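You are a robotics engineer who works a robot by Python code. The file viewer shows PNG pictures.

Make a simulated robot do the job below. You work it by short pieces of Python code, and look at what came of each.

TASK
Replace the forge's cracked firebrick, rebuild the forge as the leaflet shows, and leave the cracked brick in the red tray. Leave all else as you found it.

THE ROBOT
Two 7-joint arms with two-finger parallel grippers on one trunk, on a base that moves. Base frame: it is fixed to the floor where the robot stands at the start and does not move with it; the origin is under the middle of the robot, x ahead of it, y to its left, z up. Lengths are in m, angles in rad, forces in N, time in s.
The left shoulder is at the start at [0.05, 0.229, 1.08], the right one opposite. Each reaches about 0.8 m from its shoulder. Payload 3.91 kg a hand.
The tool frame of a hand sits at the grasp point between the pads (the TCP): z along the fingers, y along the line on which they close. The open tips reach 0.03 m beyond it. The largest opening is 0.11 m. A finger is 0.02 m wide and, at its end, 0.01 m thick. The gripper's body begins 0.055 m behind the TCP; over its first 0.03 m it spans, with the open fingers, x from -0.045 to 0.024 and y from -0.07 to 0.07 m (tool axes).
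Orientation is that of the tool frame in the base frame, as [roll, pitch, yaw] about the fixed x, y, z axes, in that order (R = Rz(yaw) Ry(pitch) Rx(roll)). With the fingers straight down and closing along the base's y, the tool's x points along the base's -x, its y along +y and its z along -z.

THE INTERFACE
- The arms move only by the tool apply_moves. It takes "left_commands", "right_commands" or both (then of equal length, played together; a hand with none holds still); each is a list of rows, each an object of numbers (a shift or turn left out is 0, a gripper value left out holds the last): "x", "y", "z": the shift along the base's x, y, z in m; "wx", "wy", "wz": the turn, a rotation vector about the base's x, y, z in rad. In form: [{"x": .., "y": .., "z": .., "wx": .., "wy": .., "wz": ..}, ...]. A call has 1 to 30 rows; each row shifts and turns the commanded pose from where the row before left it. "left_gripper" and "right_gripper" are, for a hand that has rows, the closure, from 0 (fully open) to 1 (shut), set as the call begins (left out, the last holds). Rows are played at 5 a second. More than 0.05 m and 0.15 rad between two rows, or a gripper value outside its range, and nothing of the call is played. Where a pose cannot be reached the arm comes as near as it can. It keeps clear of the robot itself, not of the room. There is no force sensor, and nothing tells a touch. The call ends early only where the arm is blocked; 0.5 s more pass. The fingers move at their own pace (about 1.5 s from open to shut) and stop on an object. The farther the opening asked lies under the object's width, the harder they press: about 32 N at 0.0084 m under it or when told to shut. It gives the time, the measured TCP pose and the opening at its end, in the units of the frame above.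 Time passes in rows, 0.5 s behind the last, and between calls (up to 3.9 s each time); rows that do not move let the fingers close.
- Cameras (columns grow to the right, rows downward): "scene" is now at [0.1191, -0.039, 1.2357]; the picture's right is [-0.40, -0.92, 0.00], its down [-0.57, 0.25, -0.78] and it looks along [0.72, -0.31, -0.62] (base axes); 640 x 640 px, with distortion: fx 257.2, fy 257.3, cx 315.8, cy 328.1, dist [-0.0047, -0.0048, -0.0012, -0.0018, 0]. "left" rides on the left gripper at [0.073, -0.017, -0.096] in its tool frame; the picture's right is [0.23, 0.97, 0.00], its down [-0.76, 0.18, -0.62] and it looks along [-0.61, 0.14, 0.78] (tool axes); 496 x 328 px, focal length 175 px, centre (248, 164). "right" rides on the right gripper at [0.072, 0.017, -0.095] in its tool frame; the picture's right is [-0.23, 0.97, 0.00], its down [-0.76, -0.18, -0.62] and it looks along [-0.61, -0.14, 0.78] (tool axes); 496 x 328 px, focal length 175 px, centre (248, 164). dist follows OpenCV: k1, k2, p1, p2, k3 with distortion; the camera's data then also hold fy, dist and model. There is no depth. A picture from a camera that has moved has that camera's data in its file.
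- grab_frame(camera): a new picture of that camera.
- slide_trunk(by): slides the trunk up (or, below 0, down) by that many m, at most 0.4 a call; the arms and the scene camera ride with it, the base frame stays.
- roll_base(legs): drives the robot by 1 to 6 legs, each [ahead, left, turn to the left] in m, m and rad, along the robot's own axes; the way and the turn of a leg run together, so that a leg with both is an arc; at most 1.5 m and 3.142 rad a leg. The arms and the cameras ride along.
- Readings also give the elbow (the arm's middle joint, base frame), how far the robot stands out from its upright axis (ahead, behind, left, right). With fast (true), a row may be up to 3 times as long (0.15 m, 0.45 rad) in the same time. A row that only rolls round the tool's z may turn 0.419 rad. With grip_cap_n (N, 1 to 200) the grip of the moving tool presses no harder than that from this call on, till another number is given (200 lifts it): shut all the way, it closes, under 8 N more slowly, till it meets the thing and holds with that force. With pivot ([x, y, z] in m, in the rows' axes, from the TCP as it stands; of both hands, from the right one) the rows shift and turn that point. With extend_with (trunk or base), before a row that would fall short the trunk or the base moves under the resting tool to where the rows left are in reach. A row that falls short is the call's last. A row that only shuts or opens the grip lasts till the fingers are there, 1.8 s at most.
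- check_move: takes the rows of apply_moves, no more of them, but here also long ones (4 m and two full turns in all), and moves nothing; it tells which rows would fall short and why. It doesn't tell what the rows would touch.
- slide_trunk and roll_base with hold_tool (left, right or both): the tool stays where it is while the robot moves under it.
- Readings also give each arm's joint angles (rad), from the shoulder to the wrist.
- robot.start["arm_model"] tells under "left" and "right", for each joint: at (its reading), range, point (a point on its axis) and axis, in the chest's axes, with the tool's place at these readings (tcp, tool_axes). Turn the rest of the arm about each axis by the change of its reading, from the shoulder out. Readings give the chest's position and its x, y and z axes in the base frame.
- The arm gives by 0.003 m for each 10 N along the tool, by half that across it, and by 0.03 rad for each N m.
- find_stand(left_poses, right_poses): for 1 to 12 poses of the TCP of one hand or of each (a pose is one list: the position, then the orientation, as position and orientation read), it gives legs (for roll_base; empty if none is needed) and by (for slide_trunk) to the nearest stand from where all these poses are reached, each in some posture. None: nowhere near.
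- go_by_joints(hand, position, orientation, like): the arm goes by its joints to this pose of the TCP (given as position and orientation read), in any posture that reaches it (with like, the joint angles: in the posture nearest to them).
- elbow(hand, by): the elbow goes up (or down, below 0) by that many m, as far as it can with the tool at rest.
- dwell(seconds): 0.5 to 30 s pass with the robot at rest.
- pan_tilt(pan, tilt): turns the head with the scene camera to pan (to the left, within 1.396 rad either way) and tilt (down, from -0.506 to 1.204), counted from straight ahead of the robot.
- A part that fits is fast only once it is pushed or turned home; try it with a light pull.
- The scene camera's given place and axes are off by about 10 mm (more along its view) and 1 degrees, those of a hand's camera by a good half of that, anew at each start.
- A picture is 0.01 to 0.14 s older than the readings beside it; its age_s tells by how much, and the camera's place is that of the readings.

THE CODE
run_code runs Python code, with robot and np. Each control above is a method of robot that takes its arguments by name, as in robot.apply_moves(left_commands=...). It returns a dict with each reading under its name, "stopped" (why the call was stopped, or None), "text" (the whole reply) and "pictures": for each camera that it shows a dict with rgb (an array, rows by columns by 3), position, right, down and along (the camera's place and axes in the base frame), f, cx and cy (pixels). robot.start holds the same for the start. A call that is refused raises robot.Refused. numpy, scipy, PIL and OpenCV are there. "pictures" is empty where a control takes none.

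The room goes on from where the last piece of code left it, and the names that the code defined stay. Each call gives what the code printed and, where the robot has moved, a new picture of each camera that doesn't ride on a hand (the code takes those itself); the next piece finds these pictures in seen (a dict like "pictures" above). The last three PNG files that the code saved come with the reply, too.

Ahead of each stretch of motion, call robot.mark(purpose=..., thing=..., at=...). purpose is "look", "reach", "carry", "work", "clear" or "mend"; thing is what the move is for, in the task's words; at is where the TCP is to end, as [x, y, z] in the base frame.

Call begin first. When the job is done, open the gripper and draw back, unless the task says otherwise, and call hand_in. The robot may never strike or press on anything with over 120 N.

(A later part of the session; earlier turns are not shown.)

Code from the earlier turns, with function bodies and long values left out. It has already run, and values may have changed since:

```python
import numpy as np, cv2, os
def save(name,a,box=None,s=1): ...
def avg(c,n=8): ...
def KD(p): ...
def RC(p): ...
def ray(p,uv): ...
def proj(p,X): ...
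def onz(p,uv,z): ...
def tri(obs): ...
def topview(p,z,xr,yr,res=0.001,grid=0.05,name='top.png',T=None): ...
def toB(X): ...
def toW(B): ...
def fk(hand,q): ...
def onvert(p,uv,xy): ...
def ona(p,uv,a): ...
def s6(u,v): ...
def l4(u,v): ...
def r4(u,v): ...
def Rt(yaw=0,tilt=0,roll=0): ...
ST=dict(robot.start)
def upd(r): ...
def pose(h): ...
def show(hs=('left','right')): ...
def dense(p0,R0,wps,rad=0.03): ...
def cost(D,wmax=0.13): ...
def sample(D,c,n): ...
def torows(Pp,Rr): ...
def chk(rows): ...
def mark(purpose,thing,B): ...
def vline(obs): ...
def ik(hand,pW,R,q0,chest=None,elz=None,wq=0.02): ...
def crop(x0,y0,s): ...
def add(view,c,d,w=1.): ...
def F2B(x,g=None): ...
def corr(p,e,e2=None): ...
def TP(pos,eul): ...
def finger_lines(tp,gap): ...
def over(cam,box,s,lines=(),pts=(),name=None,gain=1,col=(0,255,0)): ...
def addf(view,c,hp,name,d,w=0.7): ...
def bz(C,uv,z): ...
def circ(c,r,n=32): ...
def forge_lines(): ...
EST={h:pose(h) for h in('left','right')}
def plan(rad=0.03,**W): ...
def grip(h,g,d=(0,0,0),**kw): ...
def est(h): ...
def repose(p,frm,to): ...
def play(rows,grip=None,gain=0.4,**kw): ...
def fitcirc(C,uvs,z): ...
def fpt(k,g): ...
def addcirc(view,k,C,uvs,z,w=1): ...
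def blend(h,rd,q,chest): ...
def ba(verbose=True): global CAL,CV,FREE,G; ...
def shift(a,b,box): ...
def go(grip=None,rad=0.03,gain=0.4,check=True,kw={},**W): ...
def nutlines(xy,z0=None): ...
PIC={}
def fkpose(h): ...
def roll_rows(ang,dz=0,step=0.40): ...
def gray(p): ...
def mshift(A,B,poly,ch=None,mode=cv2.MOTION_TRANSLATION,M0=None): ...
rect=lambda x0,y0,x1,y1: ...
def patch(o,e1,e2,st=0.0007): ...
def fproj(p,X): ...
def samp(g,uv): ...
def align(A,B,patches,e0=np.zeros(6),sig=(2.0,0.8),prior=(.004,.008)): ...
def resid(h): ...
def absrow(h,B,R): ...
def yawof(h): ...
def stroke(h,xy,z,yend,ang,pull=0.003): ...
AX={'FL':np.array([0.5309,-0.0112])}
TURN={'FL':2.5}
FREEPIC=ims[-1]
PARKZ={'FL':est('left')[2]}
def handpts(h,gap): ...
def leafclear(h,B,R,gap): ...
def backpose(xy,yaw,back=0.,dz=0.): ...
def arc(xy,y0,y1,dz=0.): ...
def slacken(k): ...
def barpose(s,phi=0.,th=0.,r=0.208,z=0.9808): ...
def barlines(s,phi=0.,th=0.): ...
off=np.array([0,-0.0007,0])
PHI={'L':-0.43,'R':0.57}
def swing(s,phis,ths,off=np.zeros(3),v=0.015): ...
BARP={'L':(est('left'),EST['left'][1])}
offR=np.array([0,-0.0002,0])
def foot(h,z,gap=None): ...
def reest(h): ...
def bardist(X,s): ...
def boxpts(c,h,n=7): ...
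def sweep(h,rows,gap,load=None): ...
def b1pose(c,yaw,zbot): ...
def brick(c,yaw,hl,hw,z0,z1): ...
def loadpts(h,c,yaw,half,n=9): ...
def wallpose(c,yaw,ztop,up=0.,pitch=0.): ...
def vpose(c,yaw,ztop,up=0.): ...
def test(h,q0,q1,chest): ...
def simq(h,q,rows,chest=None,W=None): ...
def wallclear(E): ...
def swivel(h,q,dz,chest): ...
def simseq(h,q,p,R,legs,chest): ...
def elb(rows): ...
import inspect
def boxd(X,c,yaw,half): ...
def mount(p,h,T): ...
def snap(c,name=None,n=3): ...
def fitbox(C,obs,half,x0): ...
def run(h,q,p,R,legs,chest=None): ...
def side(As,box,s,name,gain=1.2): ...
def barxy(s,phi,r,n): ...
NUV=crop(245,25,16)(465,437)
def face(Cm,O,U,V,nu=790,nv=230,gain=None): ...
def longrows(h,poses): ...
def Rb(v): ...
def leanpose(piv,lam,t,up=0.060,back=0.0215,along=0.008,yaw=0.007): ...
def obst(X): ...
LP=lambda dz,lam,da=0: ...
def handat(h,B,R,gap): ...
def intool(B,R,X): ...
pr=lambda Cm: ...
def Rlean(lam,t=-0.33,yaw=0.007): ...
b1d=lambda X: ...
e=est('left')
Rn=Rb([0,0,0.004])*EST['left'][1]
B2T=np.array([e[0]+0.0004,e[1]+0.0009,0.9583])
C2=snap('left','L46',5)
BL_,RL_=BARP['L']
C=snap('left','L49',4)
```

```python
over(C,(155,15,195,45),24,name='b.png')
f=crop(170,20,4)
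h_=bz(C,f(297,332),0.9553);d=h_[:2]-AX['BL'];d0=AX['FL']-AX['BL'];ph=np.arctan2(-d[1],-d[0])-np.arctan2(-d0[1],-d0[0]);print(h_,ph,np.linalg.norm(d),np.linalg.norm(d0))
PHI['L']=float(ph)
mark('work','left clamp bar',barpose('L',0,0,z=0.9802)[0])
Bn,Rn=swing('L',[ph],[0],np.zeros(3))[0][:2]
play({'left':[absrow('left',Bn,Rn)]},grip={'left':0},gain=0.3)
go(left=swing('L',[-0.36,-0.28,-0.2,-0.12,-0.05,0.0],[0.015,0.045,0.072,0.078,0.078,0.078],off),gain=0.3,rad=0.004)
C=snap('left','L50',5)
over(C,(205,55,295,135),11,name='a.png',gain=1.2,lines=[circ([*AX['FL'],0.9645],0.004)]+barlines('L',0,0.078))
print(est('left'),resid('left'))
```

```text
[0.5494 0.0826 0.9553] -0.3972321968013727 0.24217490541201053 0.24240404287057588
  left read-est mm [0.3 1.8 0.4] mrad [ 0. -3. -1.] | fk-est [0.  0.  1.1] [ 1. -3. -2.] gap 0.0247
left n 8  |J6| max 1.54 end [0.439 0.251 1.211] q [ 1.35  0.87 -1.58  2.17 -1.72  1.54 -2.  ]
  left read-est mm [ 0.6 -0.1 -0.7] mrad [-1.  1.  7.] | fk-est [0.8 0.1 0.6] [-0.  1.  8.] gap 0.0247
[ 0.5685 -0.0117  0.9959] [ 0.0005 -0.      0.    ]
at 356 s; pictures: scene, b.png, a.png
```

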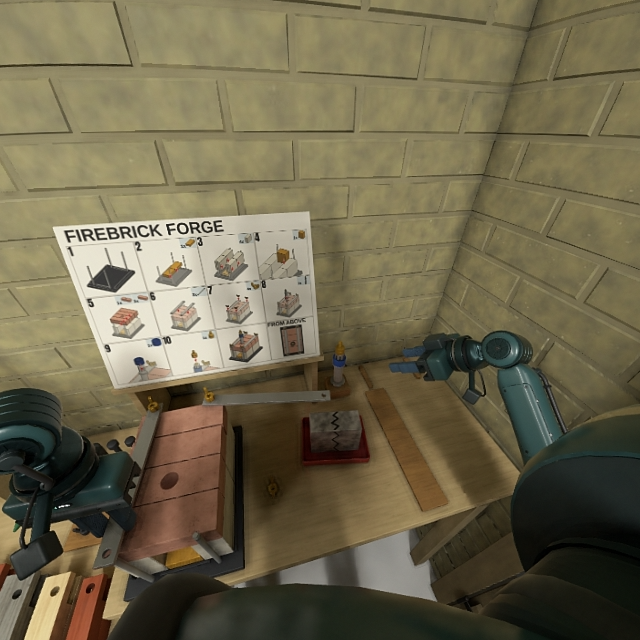

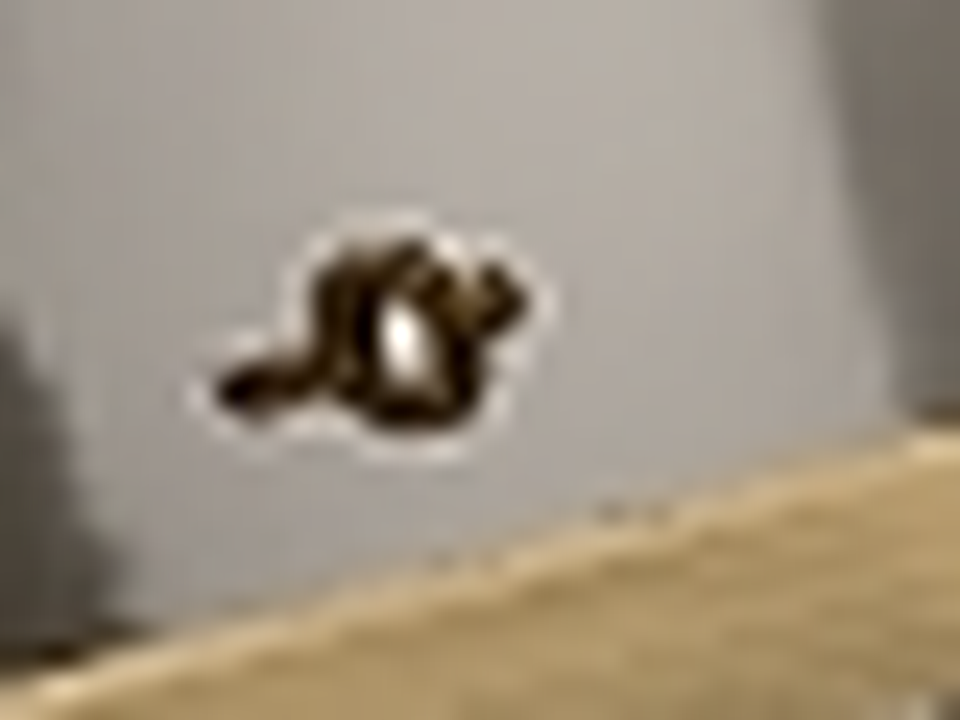

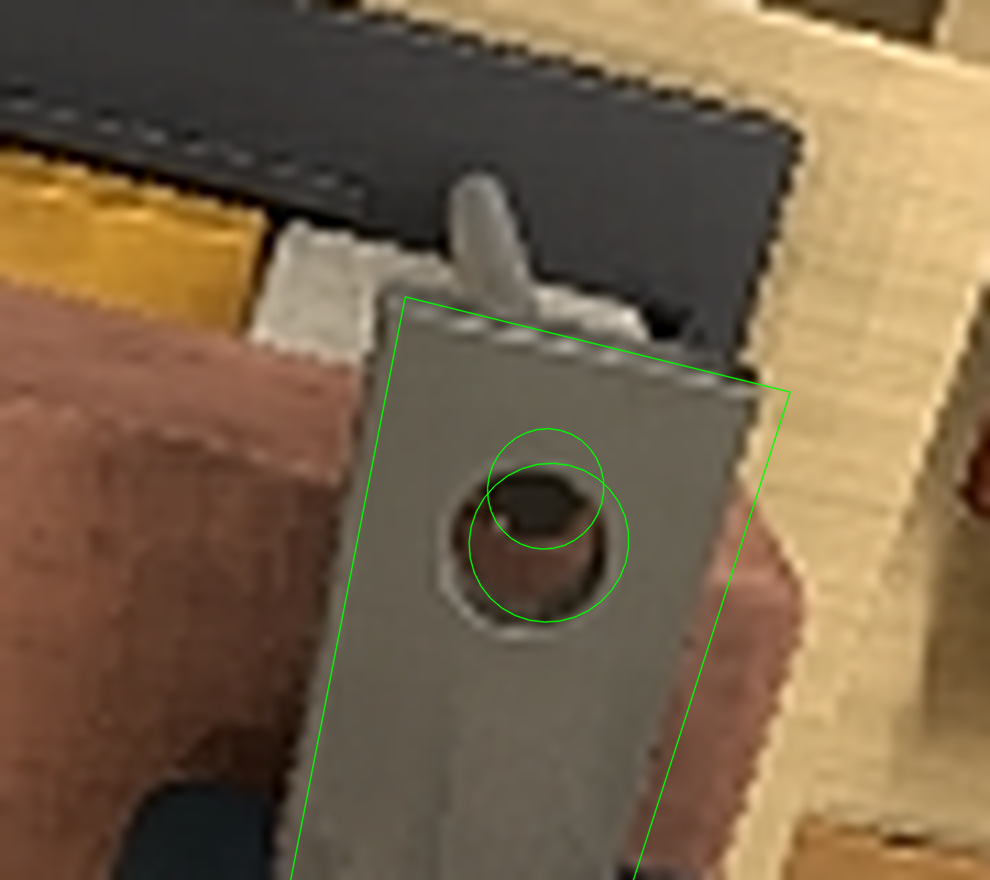

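```python
X,res=tri([(CV['L26'],NUV),(CV['L27'],crop(215,85,24)(445,385)),(CV['L49'],crop(155,15,24)(403,340))]);NUTX=X;print('stray nut',toB(X),res,X[:2]-np.array(ST['robot x, y, heading'][:2]))
offL=off+[-0.0005,0.0003,0]
go(left=swing('L',[0,0,0],[0.07,0.035,0.003],offL,v=0.005),gain=0,rad=0.001)
print(resid('left'))
C=snap('left','L51',5)
side([C,PIC['barL0']],(205,45,305,155),7,'a.png')
```

```text
stray nut [ 0.4743 -0.1204  0.4454] [array([-0. ,  0.7]), array([-0.2, -0.6]), array([0.1, 0.1])] [0.229  0.0819]
left n 5  |J6| max 1.54 end [0.43  0.255 1.203] q [ 1.31  0.9  -1.6   2.22 -1.84  1.49 -1.97]
  left read-est mm [ 0.9 -0.7  0.1] mrad [ 1.  2. -0.] | fk-est [ 0.2 -0.7  1.3] [1. 0. 0.] gap 0.0247
[ 0.0005 -0.0007  0.0008]
at 358 s; pictures: scene, a.png
```

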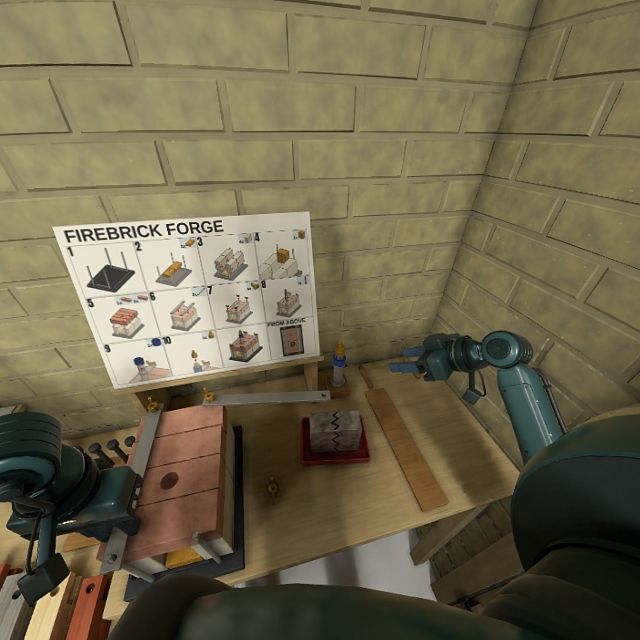

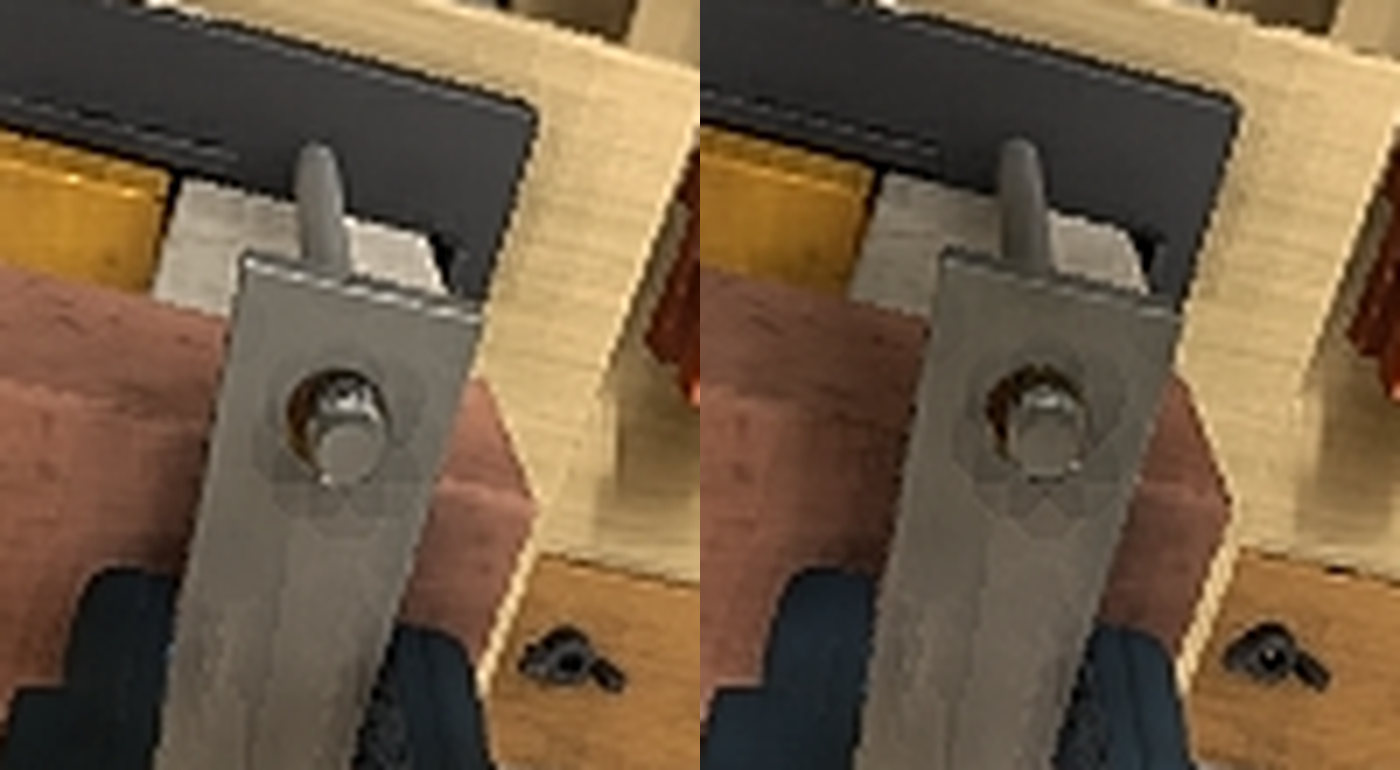

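```python
S=snap('scene',None,6);over(S,(190,370,350,420),7,name='b.png',gain=1.3,lines=barlines('R',1.40,0))
mark('clear','left clamp bar',est('left')+[0,0,0.04])
grip('left',0.05,d=(0,0,-0.0008),gain=0.3)
BR_,RR_=swing('R',[1.29],[0],offR)[0][:2]
pth=[(est('left')+[0,0,0.04],None,0.03),(np.array([0.63,-0.19,1.035]),Rt(0.7,0)),(BR_+[0,0,0.04],RR_)]
rows=plan(left=pth,rad=0.03);print(obst(sweep('left',rows['left'],0.085)),leafclear('left',BR_,RR_,0.085))
mark('reach','right clamp bar',BR_)
go(left=pth,grip=dict(left=0.085),gain=0.5)
C=snap('left','L52',4)
over(C,(130,20,370,220),4.5,name='a.png',gain=1.2,lines=barlines('R',1.40,0)+foot('left',0.9553))
```

```text
left read-est mm [ 1.  -0.7  0.8] mrad [-1. -0. -0.] | fk-est [ 0.1 -0.2  1.8] [ 0. -1.  1.] gap 0.0498
{'burner': 0.0943, 'cracked': 0.0911, 'barR': 0.0347, 'barL': 0.0166, 'leaf': 0.0314, 'rodFR': 0.0503, 'rodFL': 0.0382, 'roof': 0.0553, 'wallR': 0.0566, 'wallL': 0.0505, 'b2': 0.1485, 'zmin': 0.9528} (np.float64(0.0238), np.float64(0.9502))
left n 13  |J6| max 1.64 end [ 0.574 -0.055  1.209] q [ 1.4  -0.26 -1.49  1.06 -1.78  1.6  -0.71]
  left read-est mm [-0.2  0.2 -1.1] mrad [ 2.  1. -3.] | fk-est [-0.3 -0.3 -1.4] [ 2.  3. -2.] gap 0.0857
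at 362 s; pictures: scene, b.png, a.png
```

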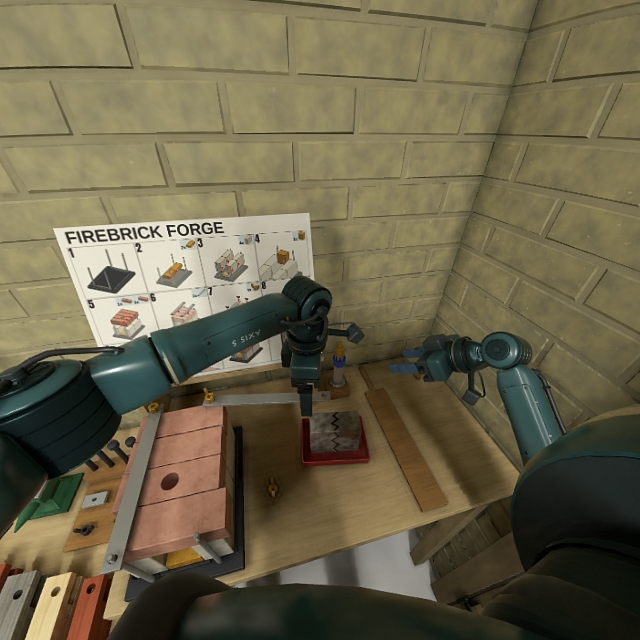

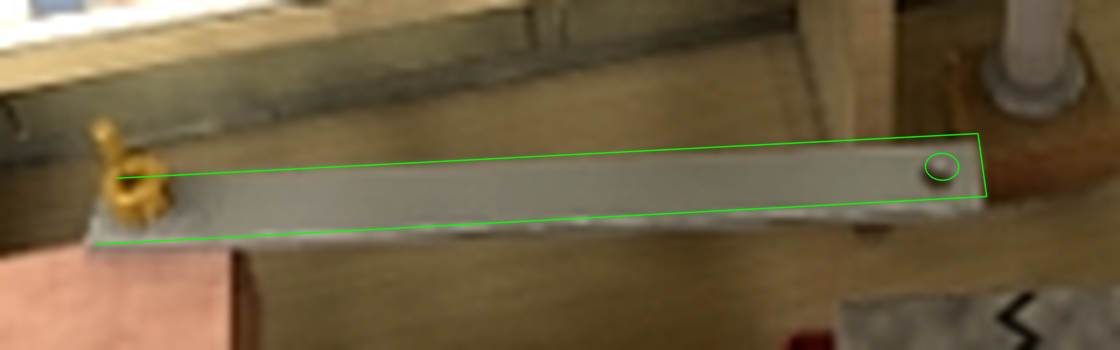

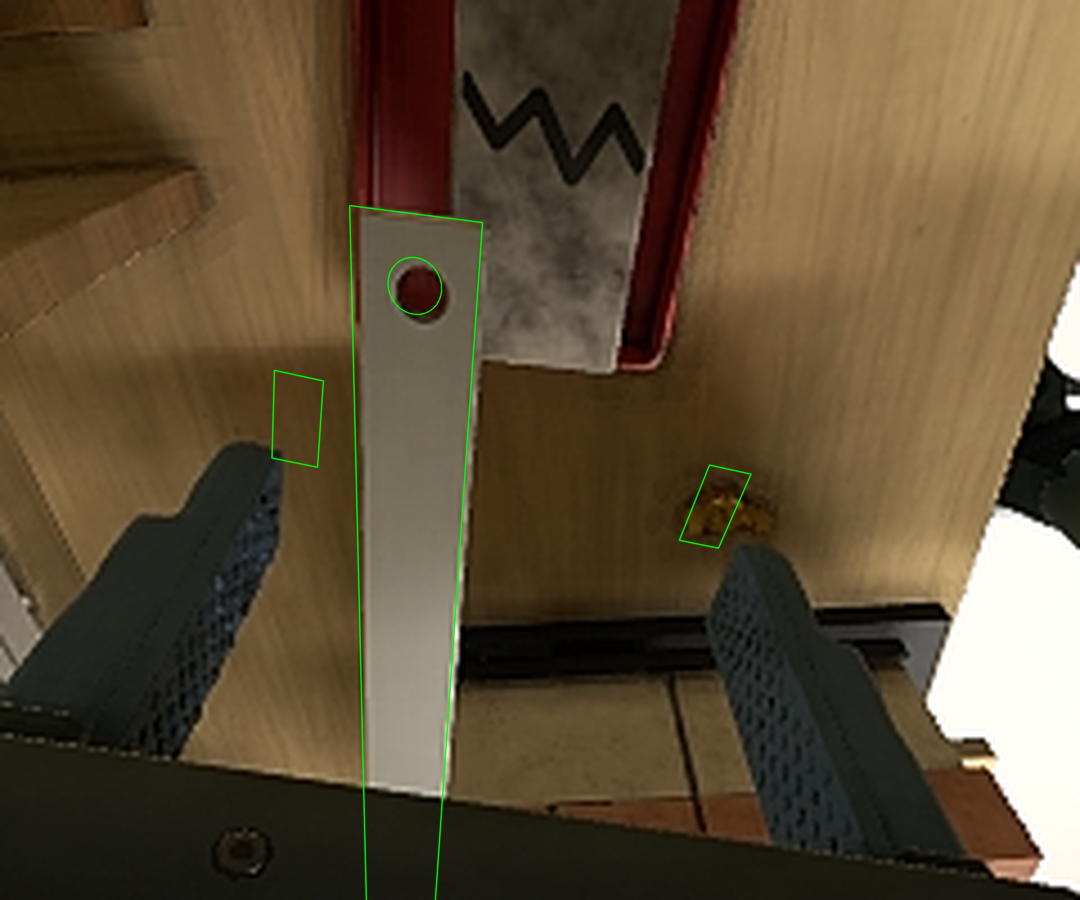

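```python
go(left=[(BR_+[0,0,-0.0014],RR_,0.02)],gain=0.3)
mark('work','right clamp bar',barpose('R',0,0,z=0.9802)[0])
grip('left',0,gain=0.3)
C=snap('left','L53',4)
side([C,PIC['barR0']],(205,45,305,155),7,'b.png')
phs=[1.15,1.0,0.85,0.7,0.57,0.45,0.33,0.22,0.12,0.05,0.0];ths=[0.002,0.004,0.006,0.01,0.015,0.03,0.05,0.072,0.078,0.078,0.078]
if 0.022<ST['left_finger_gap']<0.027:
    go(left=swing('R',phs,ths,offR,v=0.018),gain=0.3,rad=0.004)
    C=snap('left','L54',5)
    over(C,(205,55,295,135),11,name='a.png',gain=1.2,lines=[circ([*AX['FR'],0.9645],0.004)]+barlines('R',0,0.078))
    print(est('left'),resid('left'))
```

```text
left n 4  |J6| max 1.58 end [ 0.57  -0.059  1.188] q [ 1.33 -0.27 -1.55  1.01 -1.81  1.52 -0.73]
  left read-est mm [-0.1 -0.1 -0.8] mrad [ 4. -2. -3.] | fk-est [-0.2 -0.6 -0.2] [-0.  2. -2.] gap 0.0857
  left read-est mm [ 0.5 -0.  -1. ] mrad [ 3. -2. -2.] | fk-est [ 0.8  0.1 -0.7] [ 1. -1. -2.] gap 0.0247
left n 17  |J6| max 1.54 end [0.52  0.173 1.207] q [ 1.39  0.51 -1.64  2.09 -1.71  1.52 -1.72]
  left read-est mm [-2.   0.1  1.9] mrad [-2.  8. -1.] | fk-est [-1.3 -0.6  0.9] [-3.  9. -1.] gap 0.0247
[ 0.5687 -0.1204  0.9962] [-0.0011 -0.0002  0.0009]
at 368 s; pictures: scene, b.png, a.png
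```

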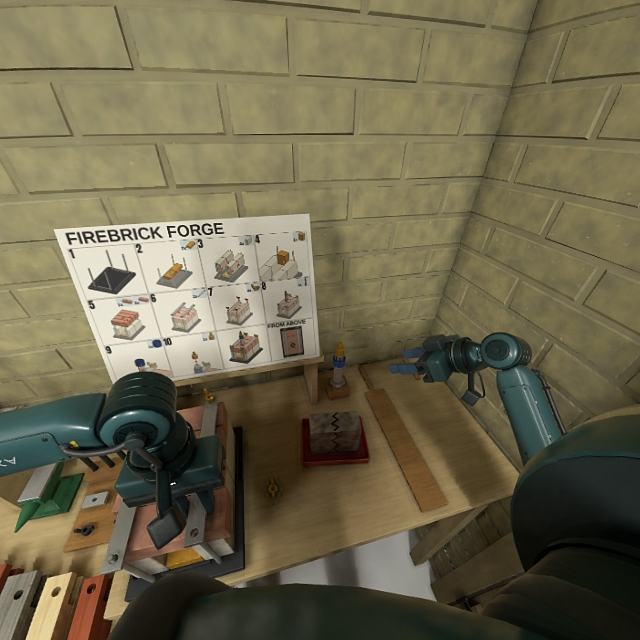

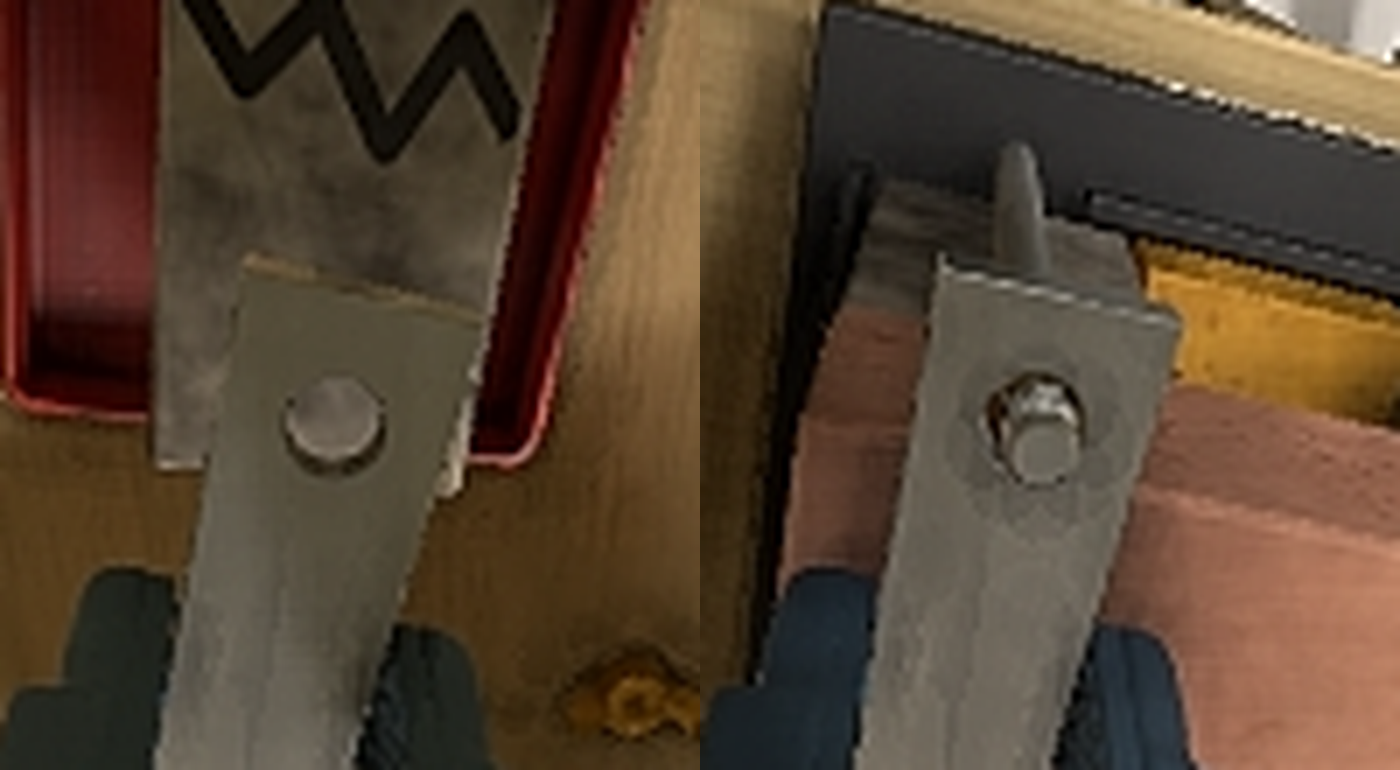

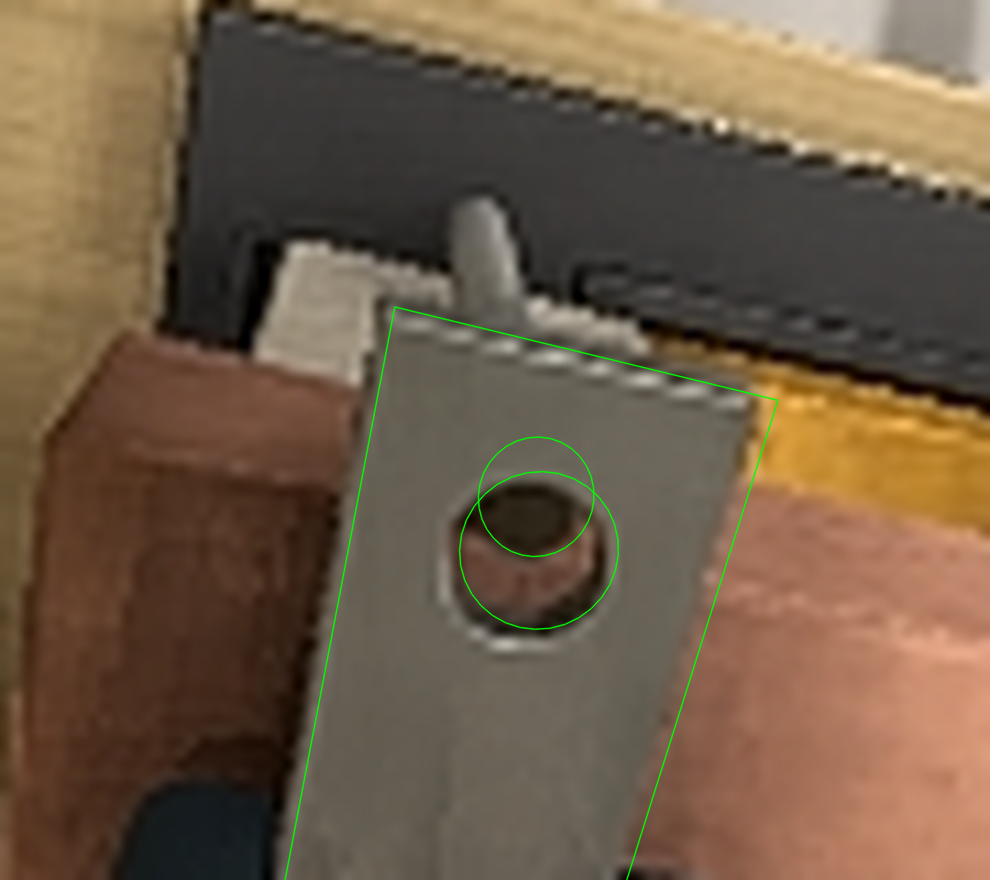

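```python
offR2=offR+[-0.0007,-0.0002,-0.0006]
go(left=swing('R',[0,0,0],[0.07,0.035,0.002],offR2,v=0.005),gain=0,rad=0.001)
print(resid('left'))
C=snap('left','L55',5)
side([C,PIC['barR0']],(205,45,305,155),7,'a.png')
side([PIC['FL0'],PIC['FL5'],PIC['FLpark']],(205,85,305,195),5,'b.png')
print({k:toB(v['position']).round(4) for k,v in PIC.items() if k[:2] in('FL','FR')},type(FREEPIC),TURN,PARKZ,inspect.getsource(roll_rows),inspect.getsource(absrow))
```

```text
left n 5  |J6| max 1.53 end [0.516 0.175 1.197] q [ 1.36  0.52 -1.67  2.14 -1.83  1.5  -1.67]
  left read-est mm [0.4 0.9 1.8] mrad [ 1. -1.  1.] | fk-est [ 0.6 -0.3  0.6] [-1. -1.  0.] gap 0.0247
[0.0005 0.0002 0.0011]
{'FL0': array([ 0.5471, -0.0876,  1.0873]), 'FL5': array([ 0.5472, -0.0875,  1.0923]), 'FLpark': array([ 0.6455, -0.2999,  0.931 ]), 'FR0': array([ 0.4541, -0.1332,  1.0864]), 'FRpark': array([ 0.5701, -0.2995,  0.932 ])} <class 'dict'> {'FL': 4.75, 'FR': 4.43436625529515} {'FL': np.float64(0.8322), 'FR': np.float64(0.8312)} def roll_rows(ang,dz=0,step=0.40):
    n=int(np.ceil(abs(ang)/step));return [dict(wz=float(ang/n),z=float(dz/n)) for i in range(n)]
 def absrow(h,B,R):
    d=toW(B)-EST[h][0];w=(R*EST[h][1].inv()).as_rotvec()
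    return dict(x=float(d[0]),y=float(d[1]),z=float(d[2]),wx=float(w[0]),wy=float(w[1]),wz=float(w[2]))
at 369 s; pictures: scene, a.png, b.png
```

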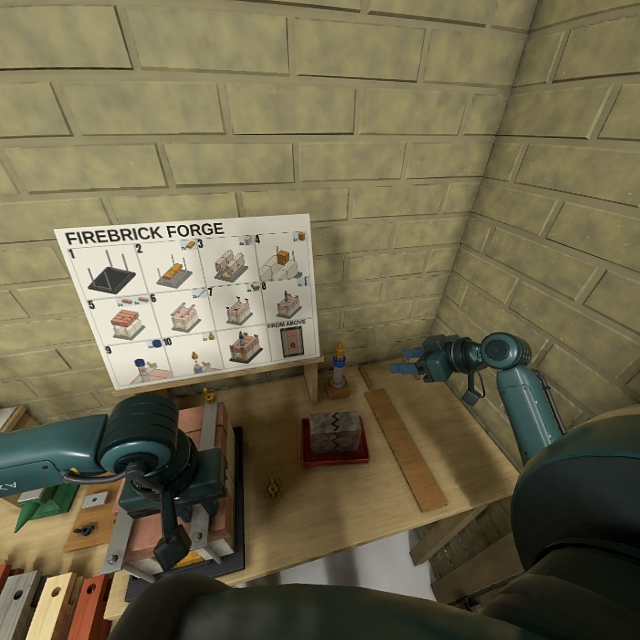

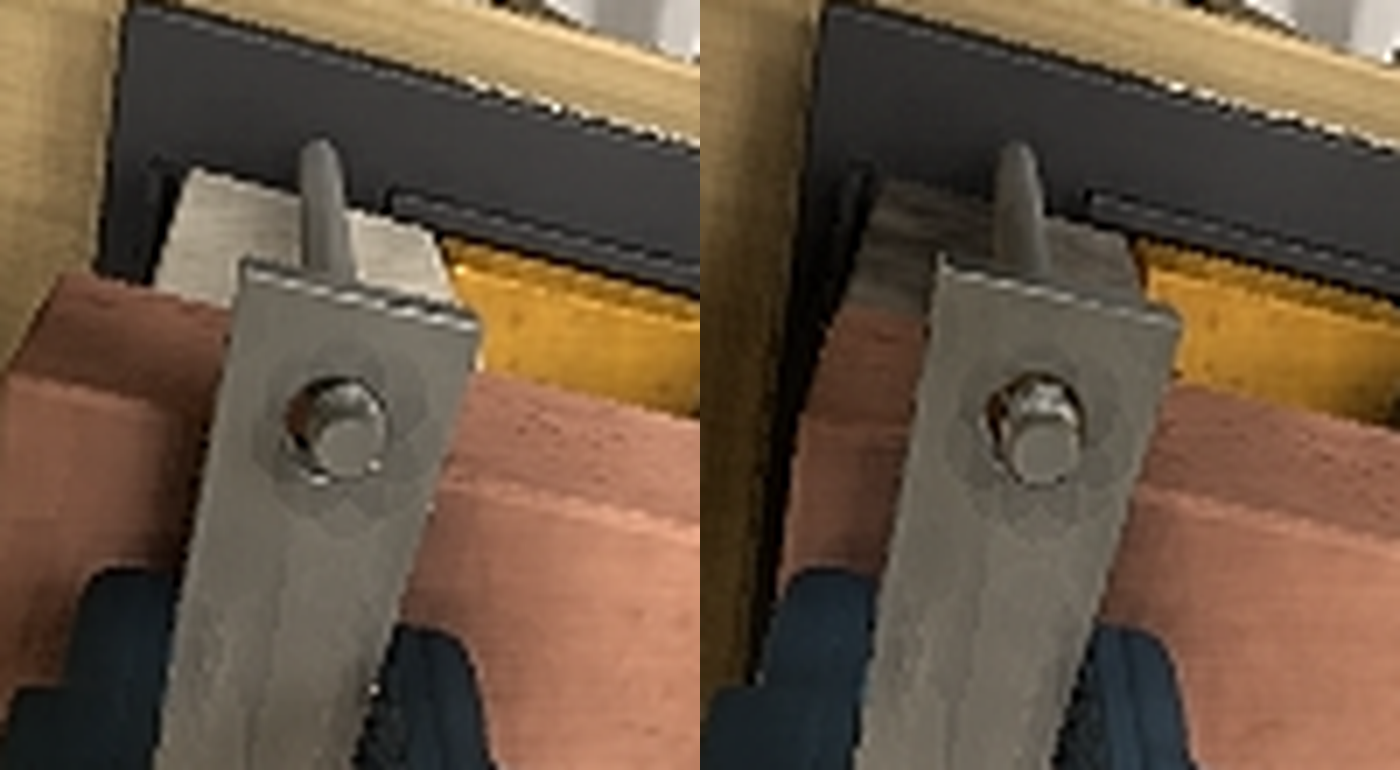

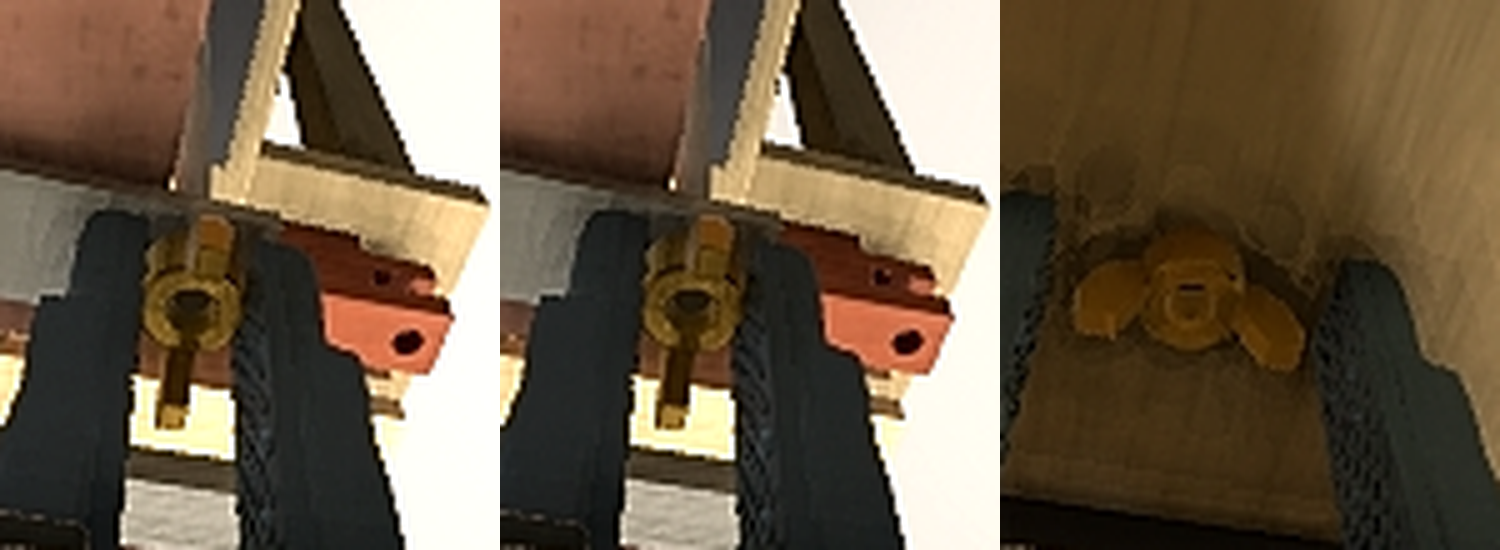

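```python
side([C,PIC['barR0']],(130,20,400,220),2.9,'a.png')
S=snap('scene','S8',6)
over(S,(80,400,260,600),5.5,name='b.png',gain=1.2,lines=brick((0.5662,-0.0647),0.007,0.0285,0.079,0.9045,0.9493))
side([CV['L54'],CV['L50']],(130,20,400,220),2.9,'c.png')
```

```text
at 369 s; pictures: a.png, b.png, c.png
```

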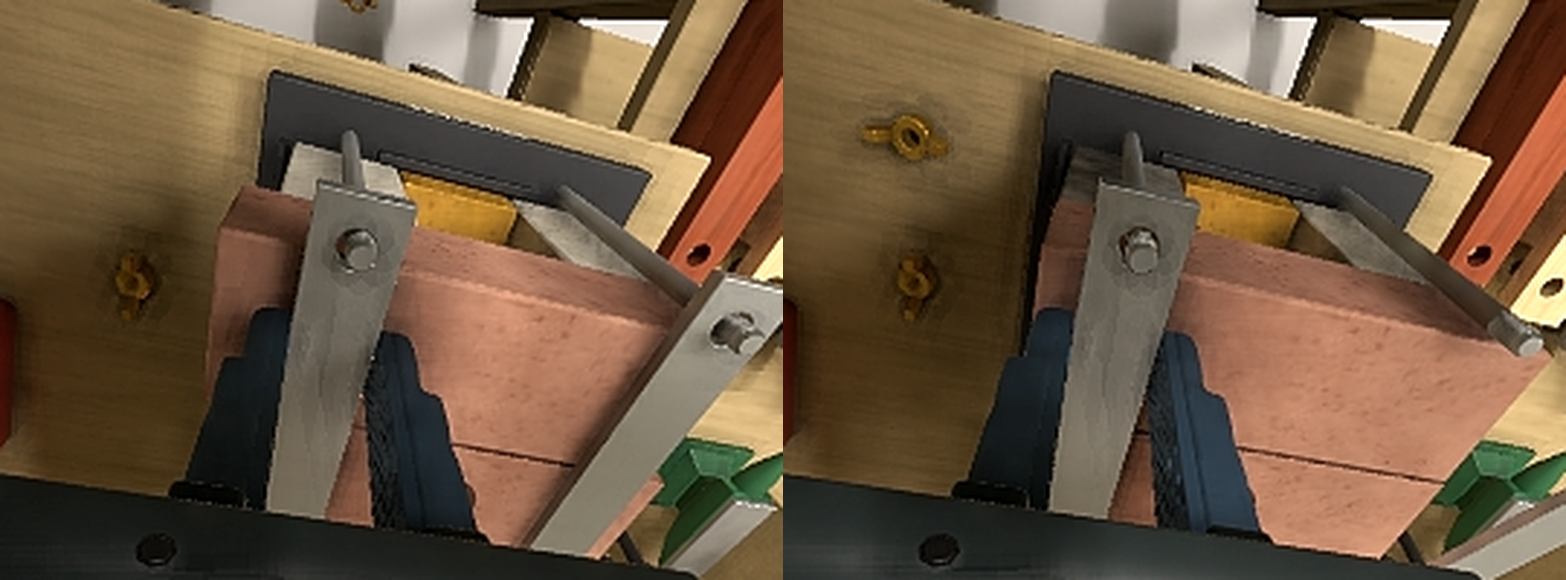

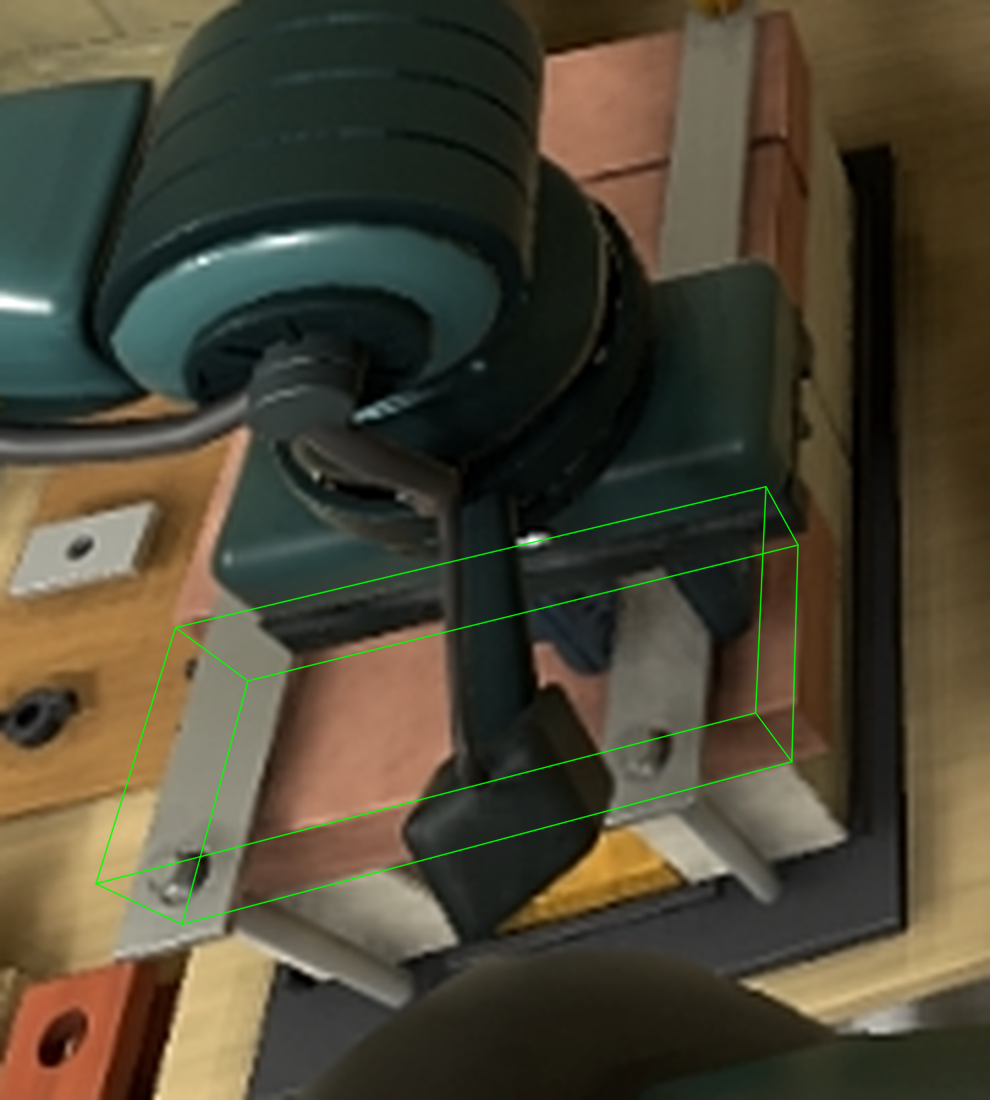

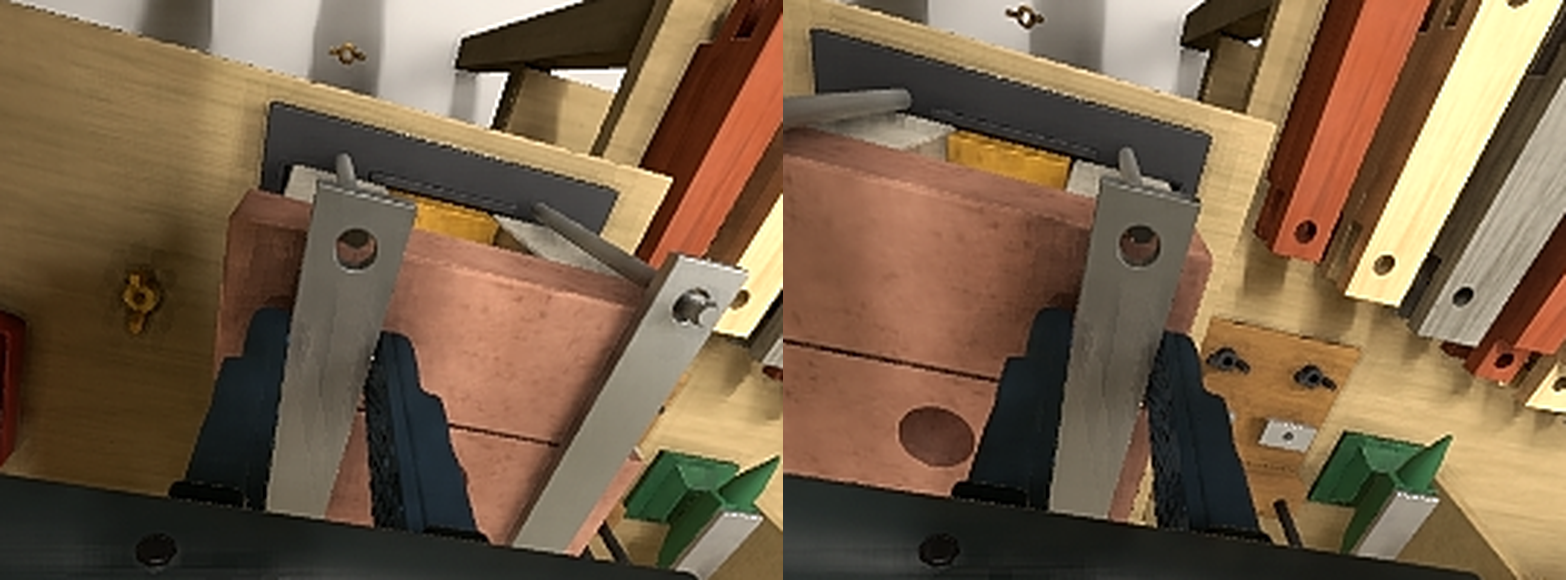

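```python
PHI={'L':0.0,'R':0.0}
mark('clear','right clamp bar',est('left')+[0,0,0.02])
play({'left':[dict(z=0.0022)]},gain=0.0);print(resid('left'))
grip('left',0.048,gain=0.4)
PU=np.array([0.566,-0.197,0.964]);RP=Rt(0.007,0)
mark('mend','front roof brick',PU+[0,0.019,0])
go(left=[(est('left')+[0,0,0.018],RP,0.015),(np.array([0.566,-0.197,1.0]),RP,0.035),(PU,RP,0.02)],rad=0.01,gain=0.5)
C=snap('left','L56',5)
over(C,(230,40,400,200),6,name='a.png',gain=1.2,lines=brick((0.5662,-0.0647),0.007,0.0285,0.079,0.9045,0.9493)+foot('left',0.9493))
```

```text
left read-est mm [-0.4 -0.4 -1.2] mrad [-1.  4. -1.] | fk-est [-0.  -0.1 -0.9] [-0.  4. -0.] gap 0.0247
[-0.0002 -0.0002 -0.001 ]
  left read-est mm [ 0.1 -0.4 -0.9] mrad [-2. -4.  1.] | fk-est [ 0.3  0.2 -0.6] [-4. -3.  1.] gap 0.048
left n 7  |J6| max 1.55 end [0.551 0.103 1.18 ] q [ 1.32  0.26 -1.7   1.99 -1.87  1.5  -1.55]
  left read-est mm [ 0.1  0.3 -0.1] mrad [ 2.  2. -1.] | fk-est [ 0.8 -0.  -1.2] [ 0.  2. -0.] gap 0.048
at 372 s; pictures: scene, a.png
```

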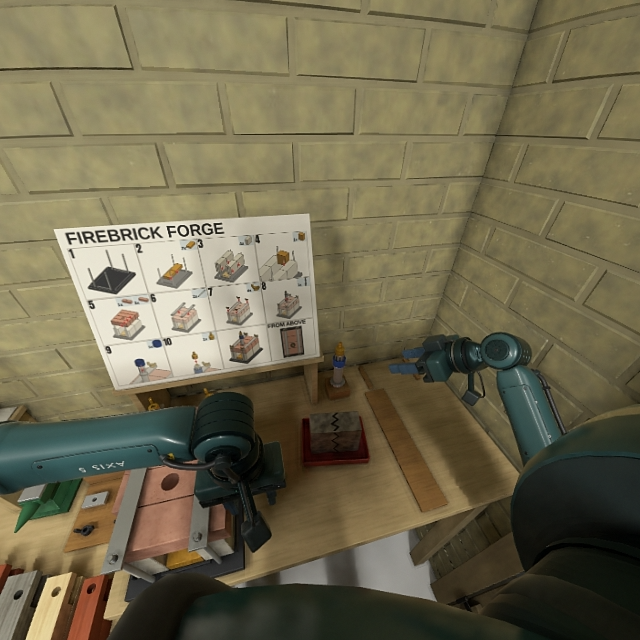

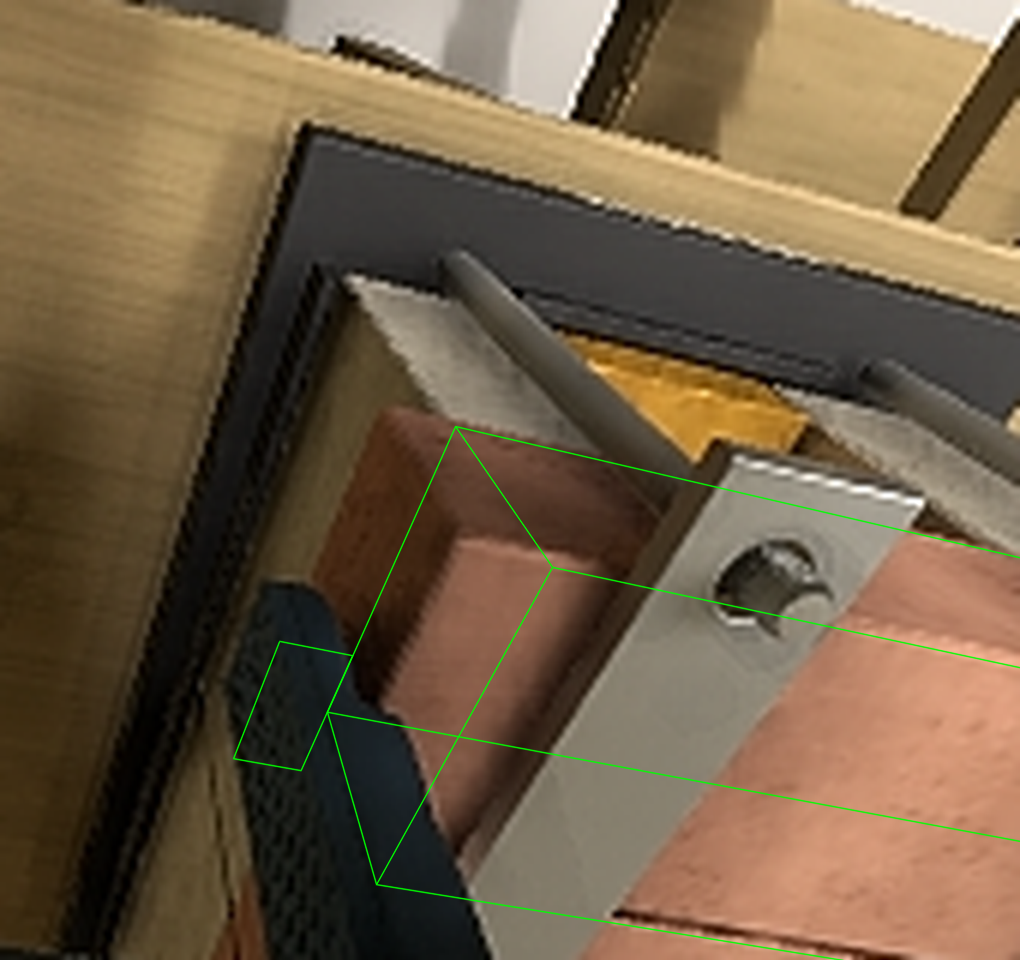

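```python
f=crop(230,40,6);print(bz(C,f(450,538),0.9485).round(4),bz(C,f(387,407),0.9055).round(4))
go(left=[(PU+[0,0.017,0],RP,0.006)],gain=0)
C=snap('left','L57',5)
over(C,(230,40,400,200),6,name='a.png',gain=1.2,lines=brick((0.5662,-0.0647),0.007,0.0285,0.079,0.9045,0.9493))
S=snap('scene',None,6);over(S,(80,400,260,600),5,name='b.png',gain=1.2,lines=brick((0.5662,-0.0647),0.007,0.0285,0.079,0.9045,0.9493))
```

```text
[ 0.5378 -0.1575  0.9485] [ 0.5375 -0.1559  0.9055]
left n 5  |J6| max 1.50 end [0.545 0.119 1.182] q [ 1.32  0.31 -1.7   2.02 -1.87  1.49 -1.57]
  left read-est mm [-0.1 -0.5 -0.1] mrad [-1. -0. -1.] | fk-est [ 0.1 -0.7 -0.6] [-3. -0. -2.] gap 0.0471
at 373 s; pictures: scene, a.png, b.png
```

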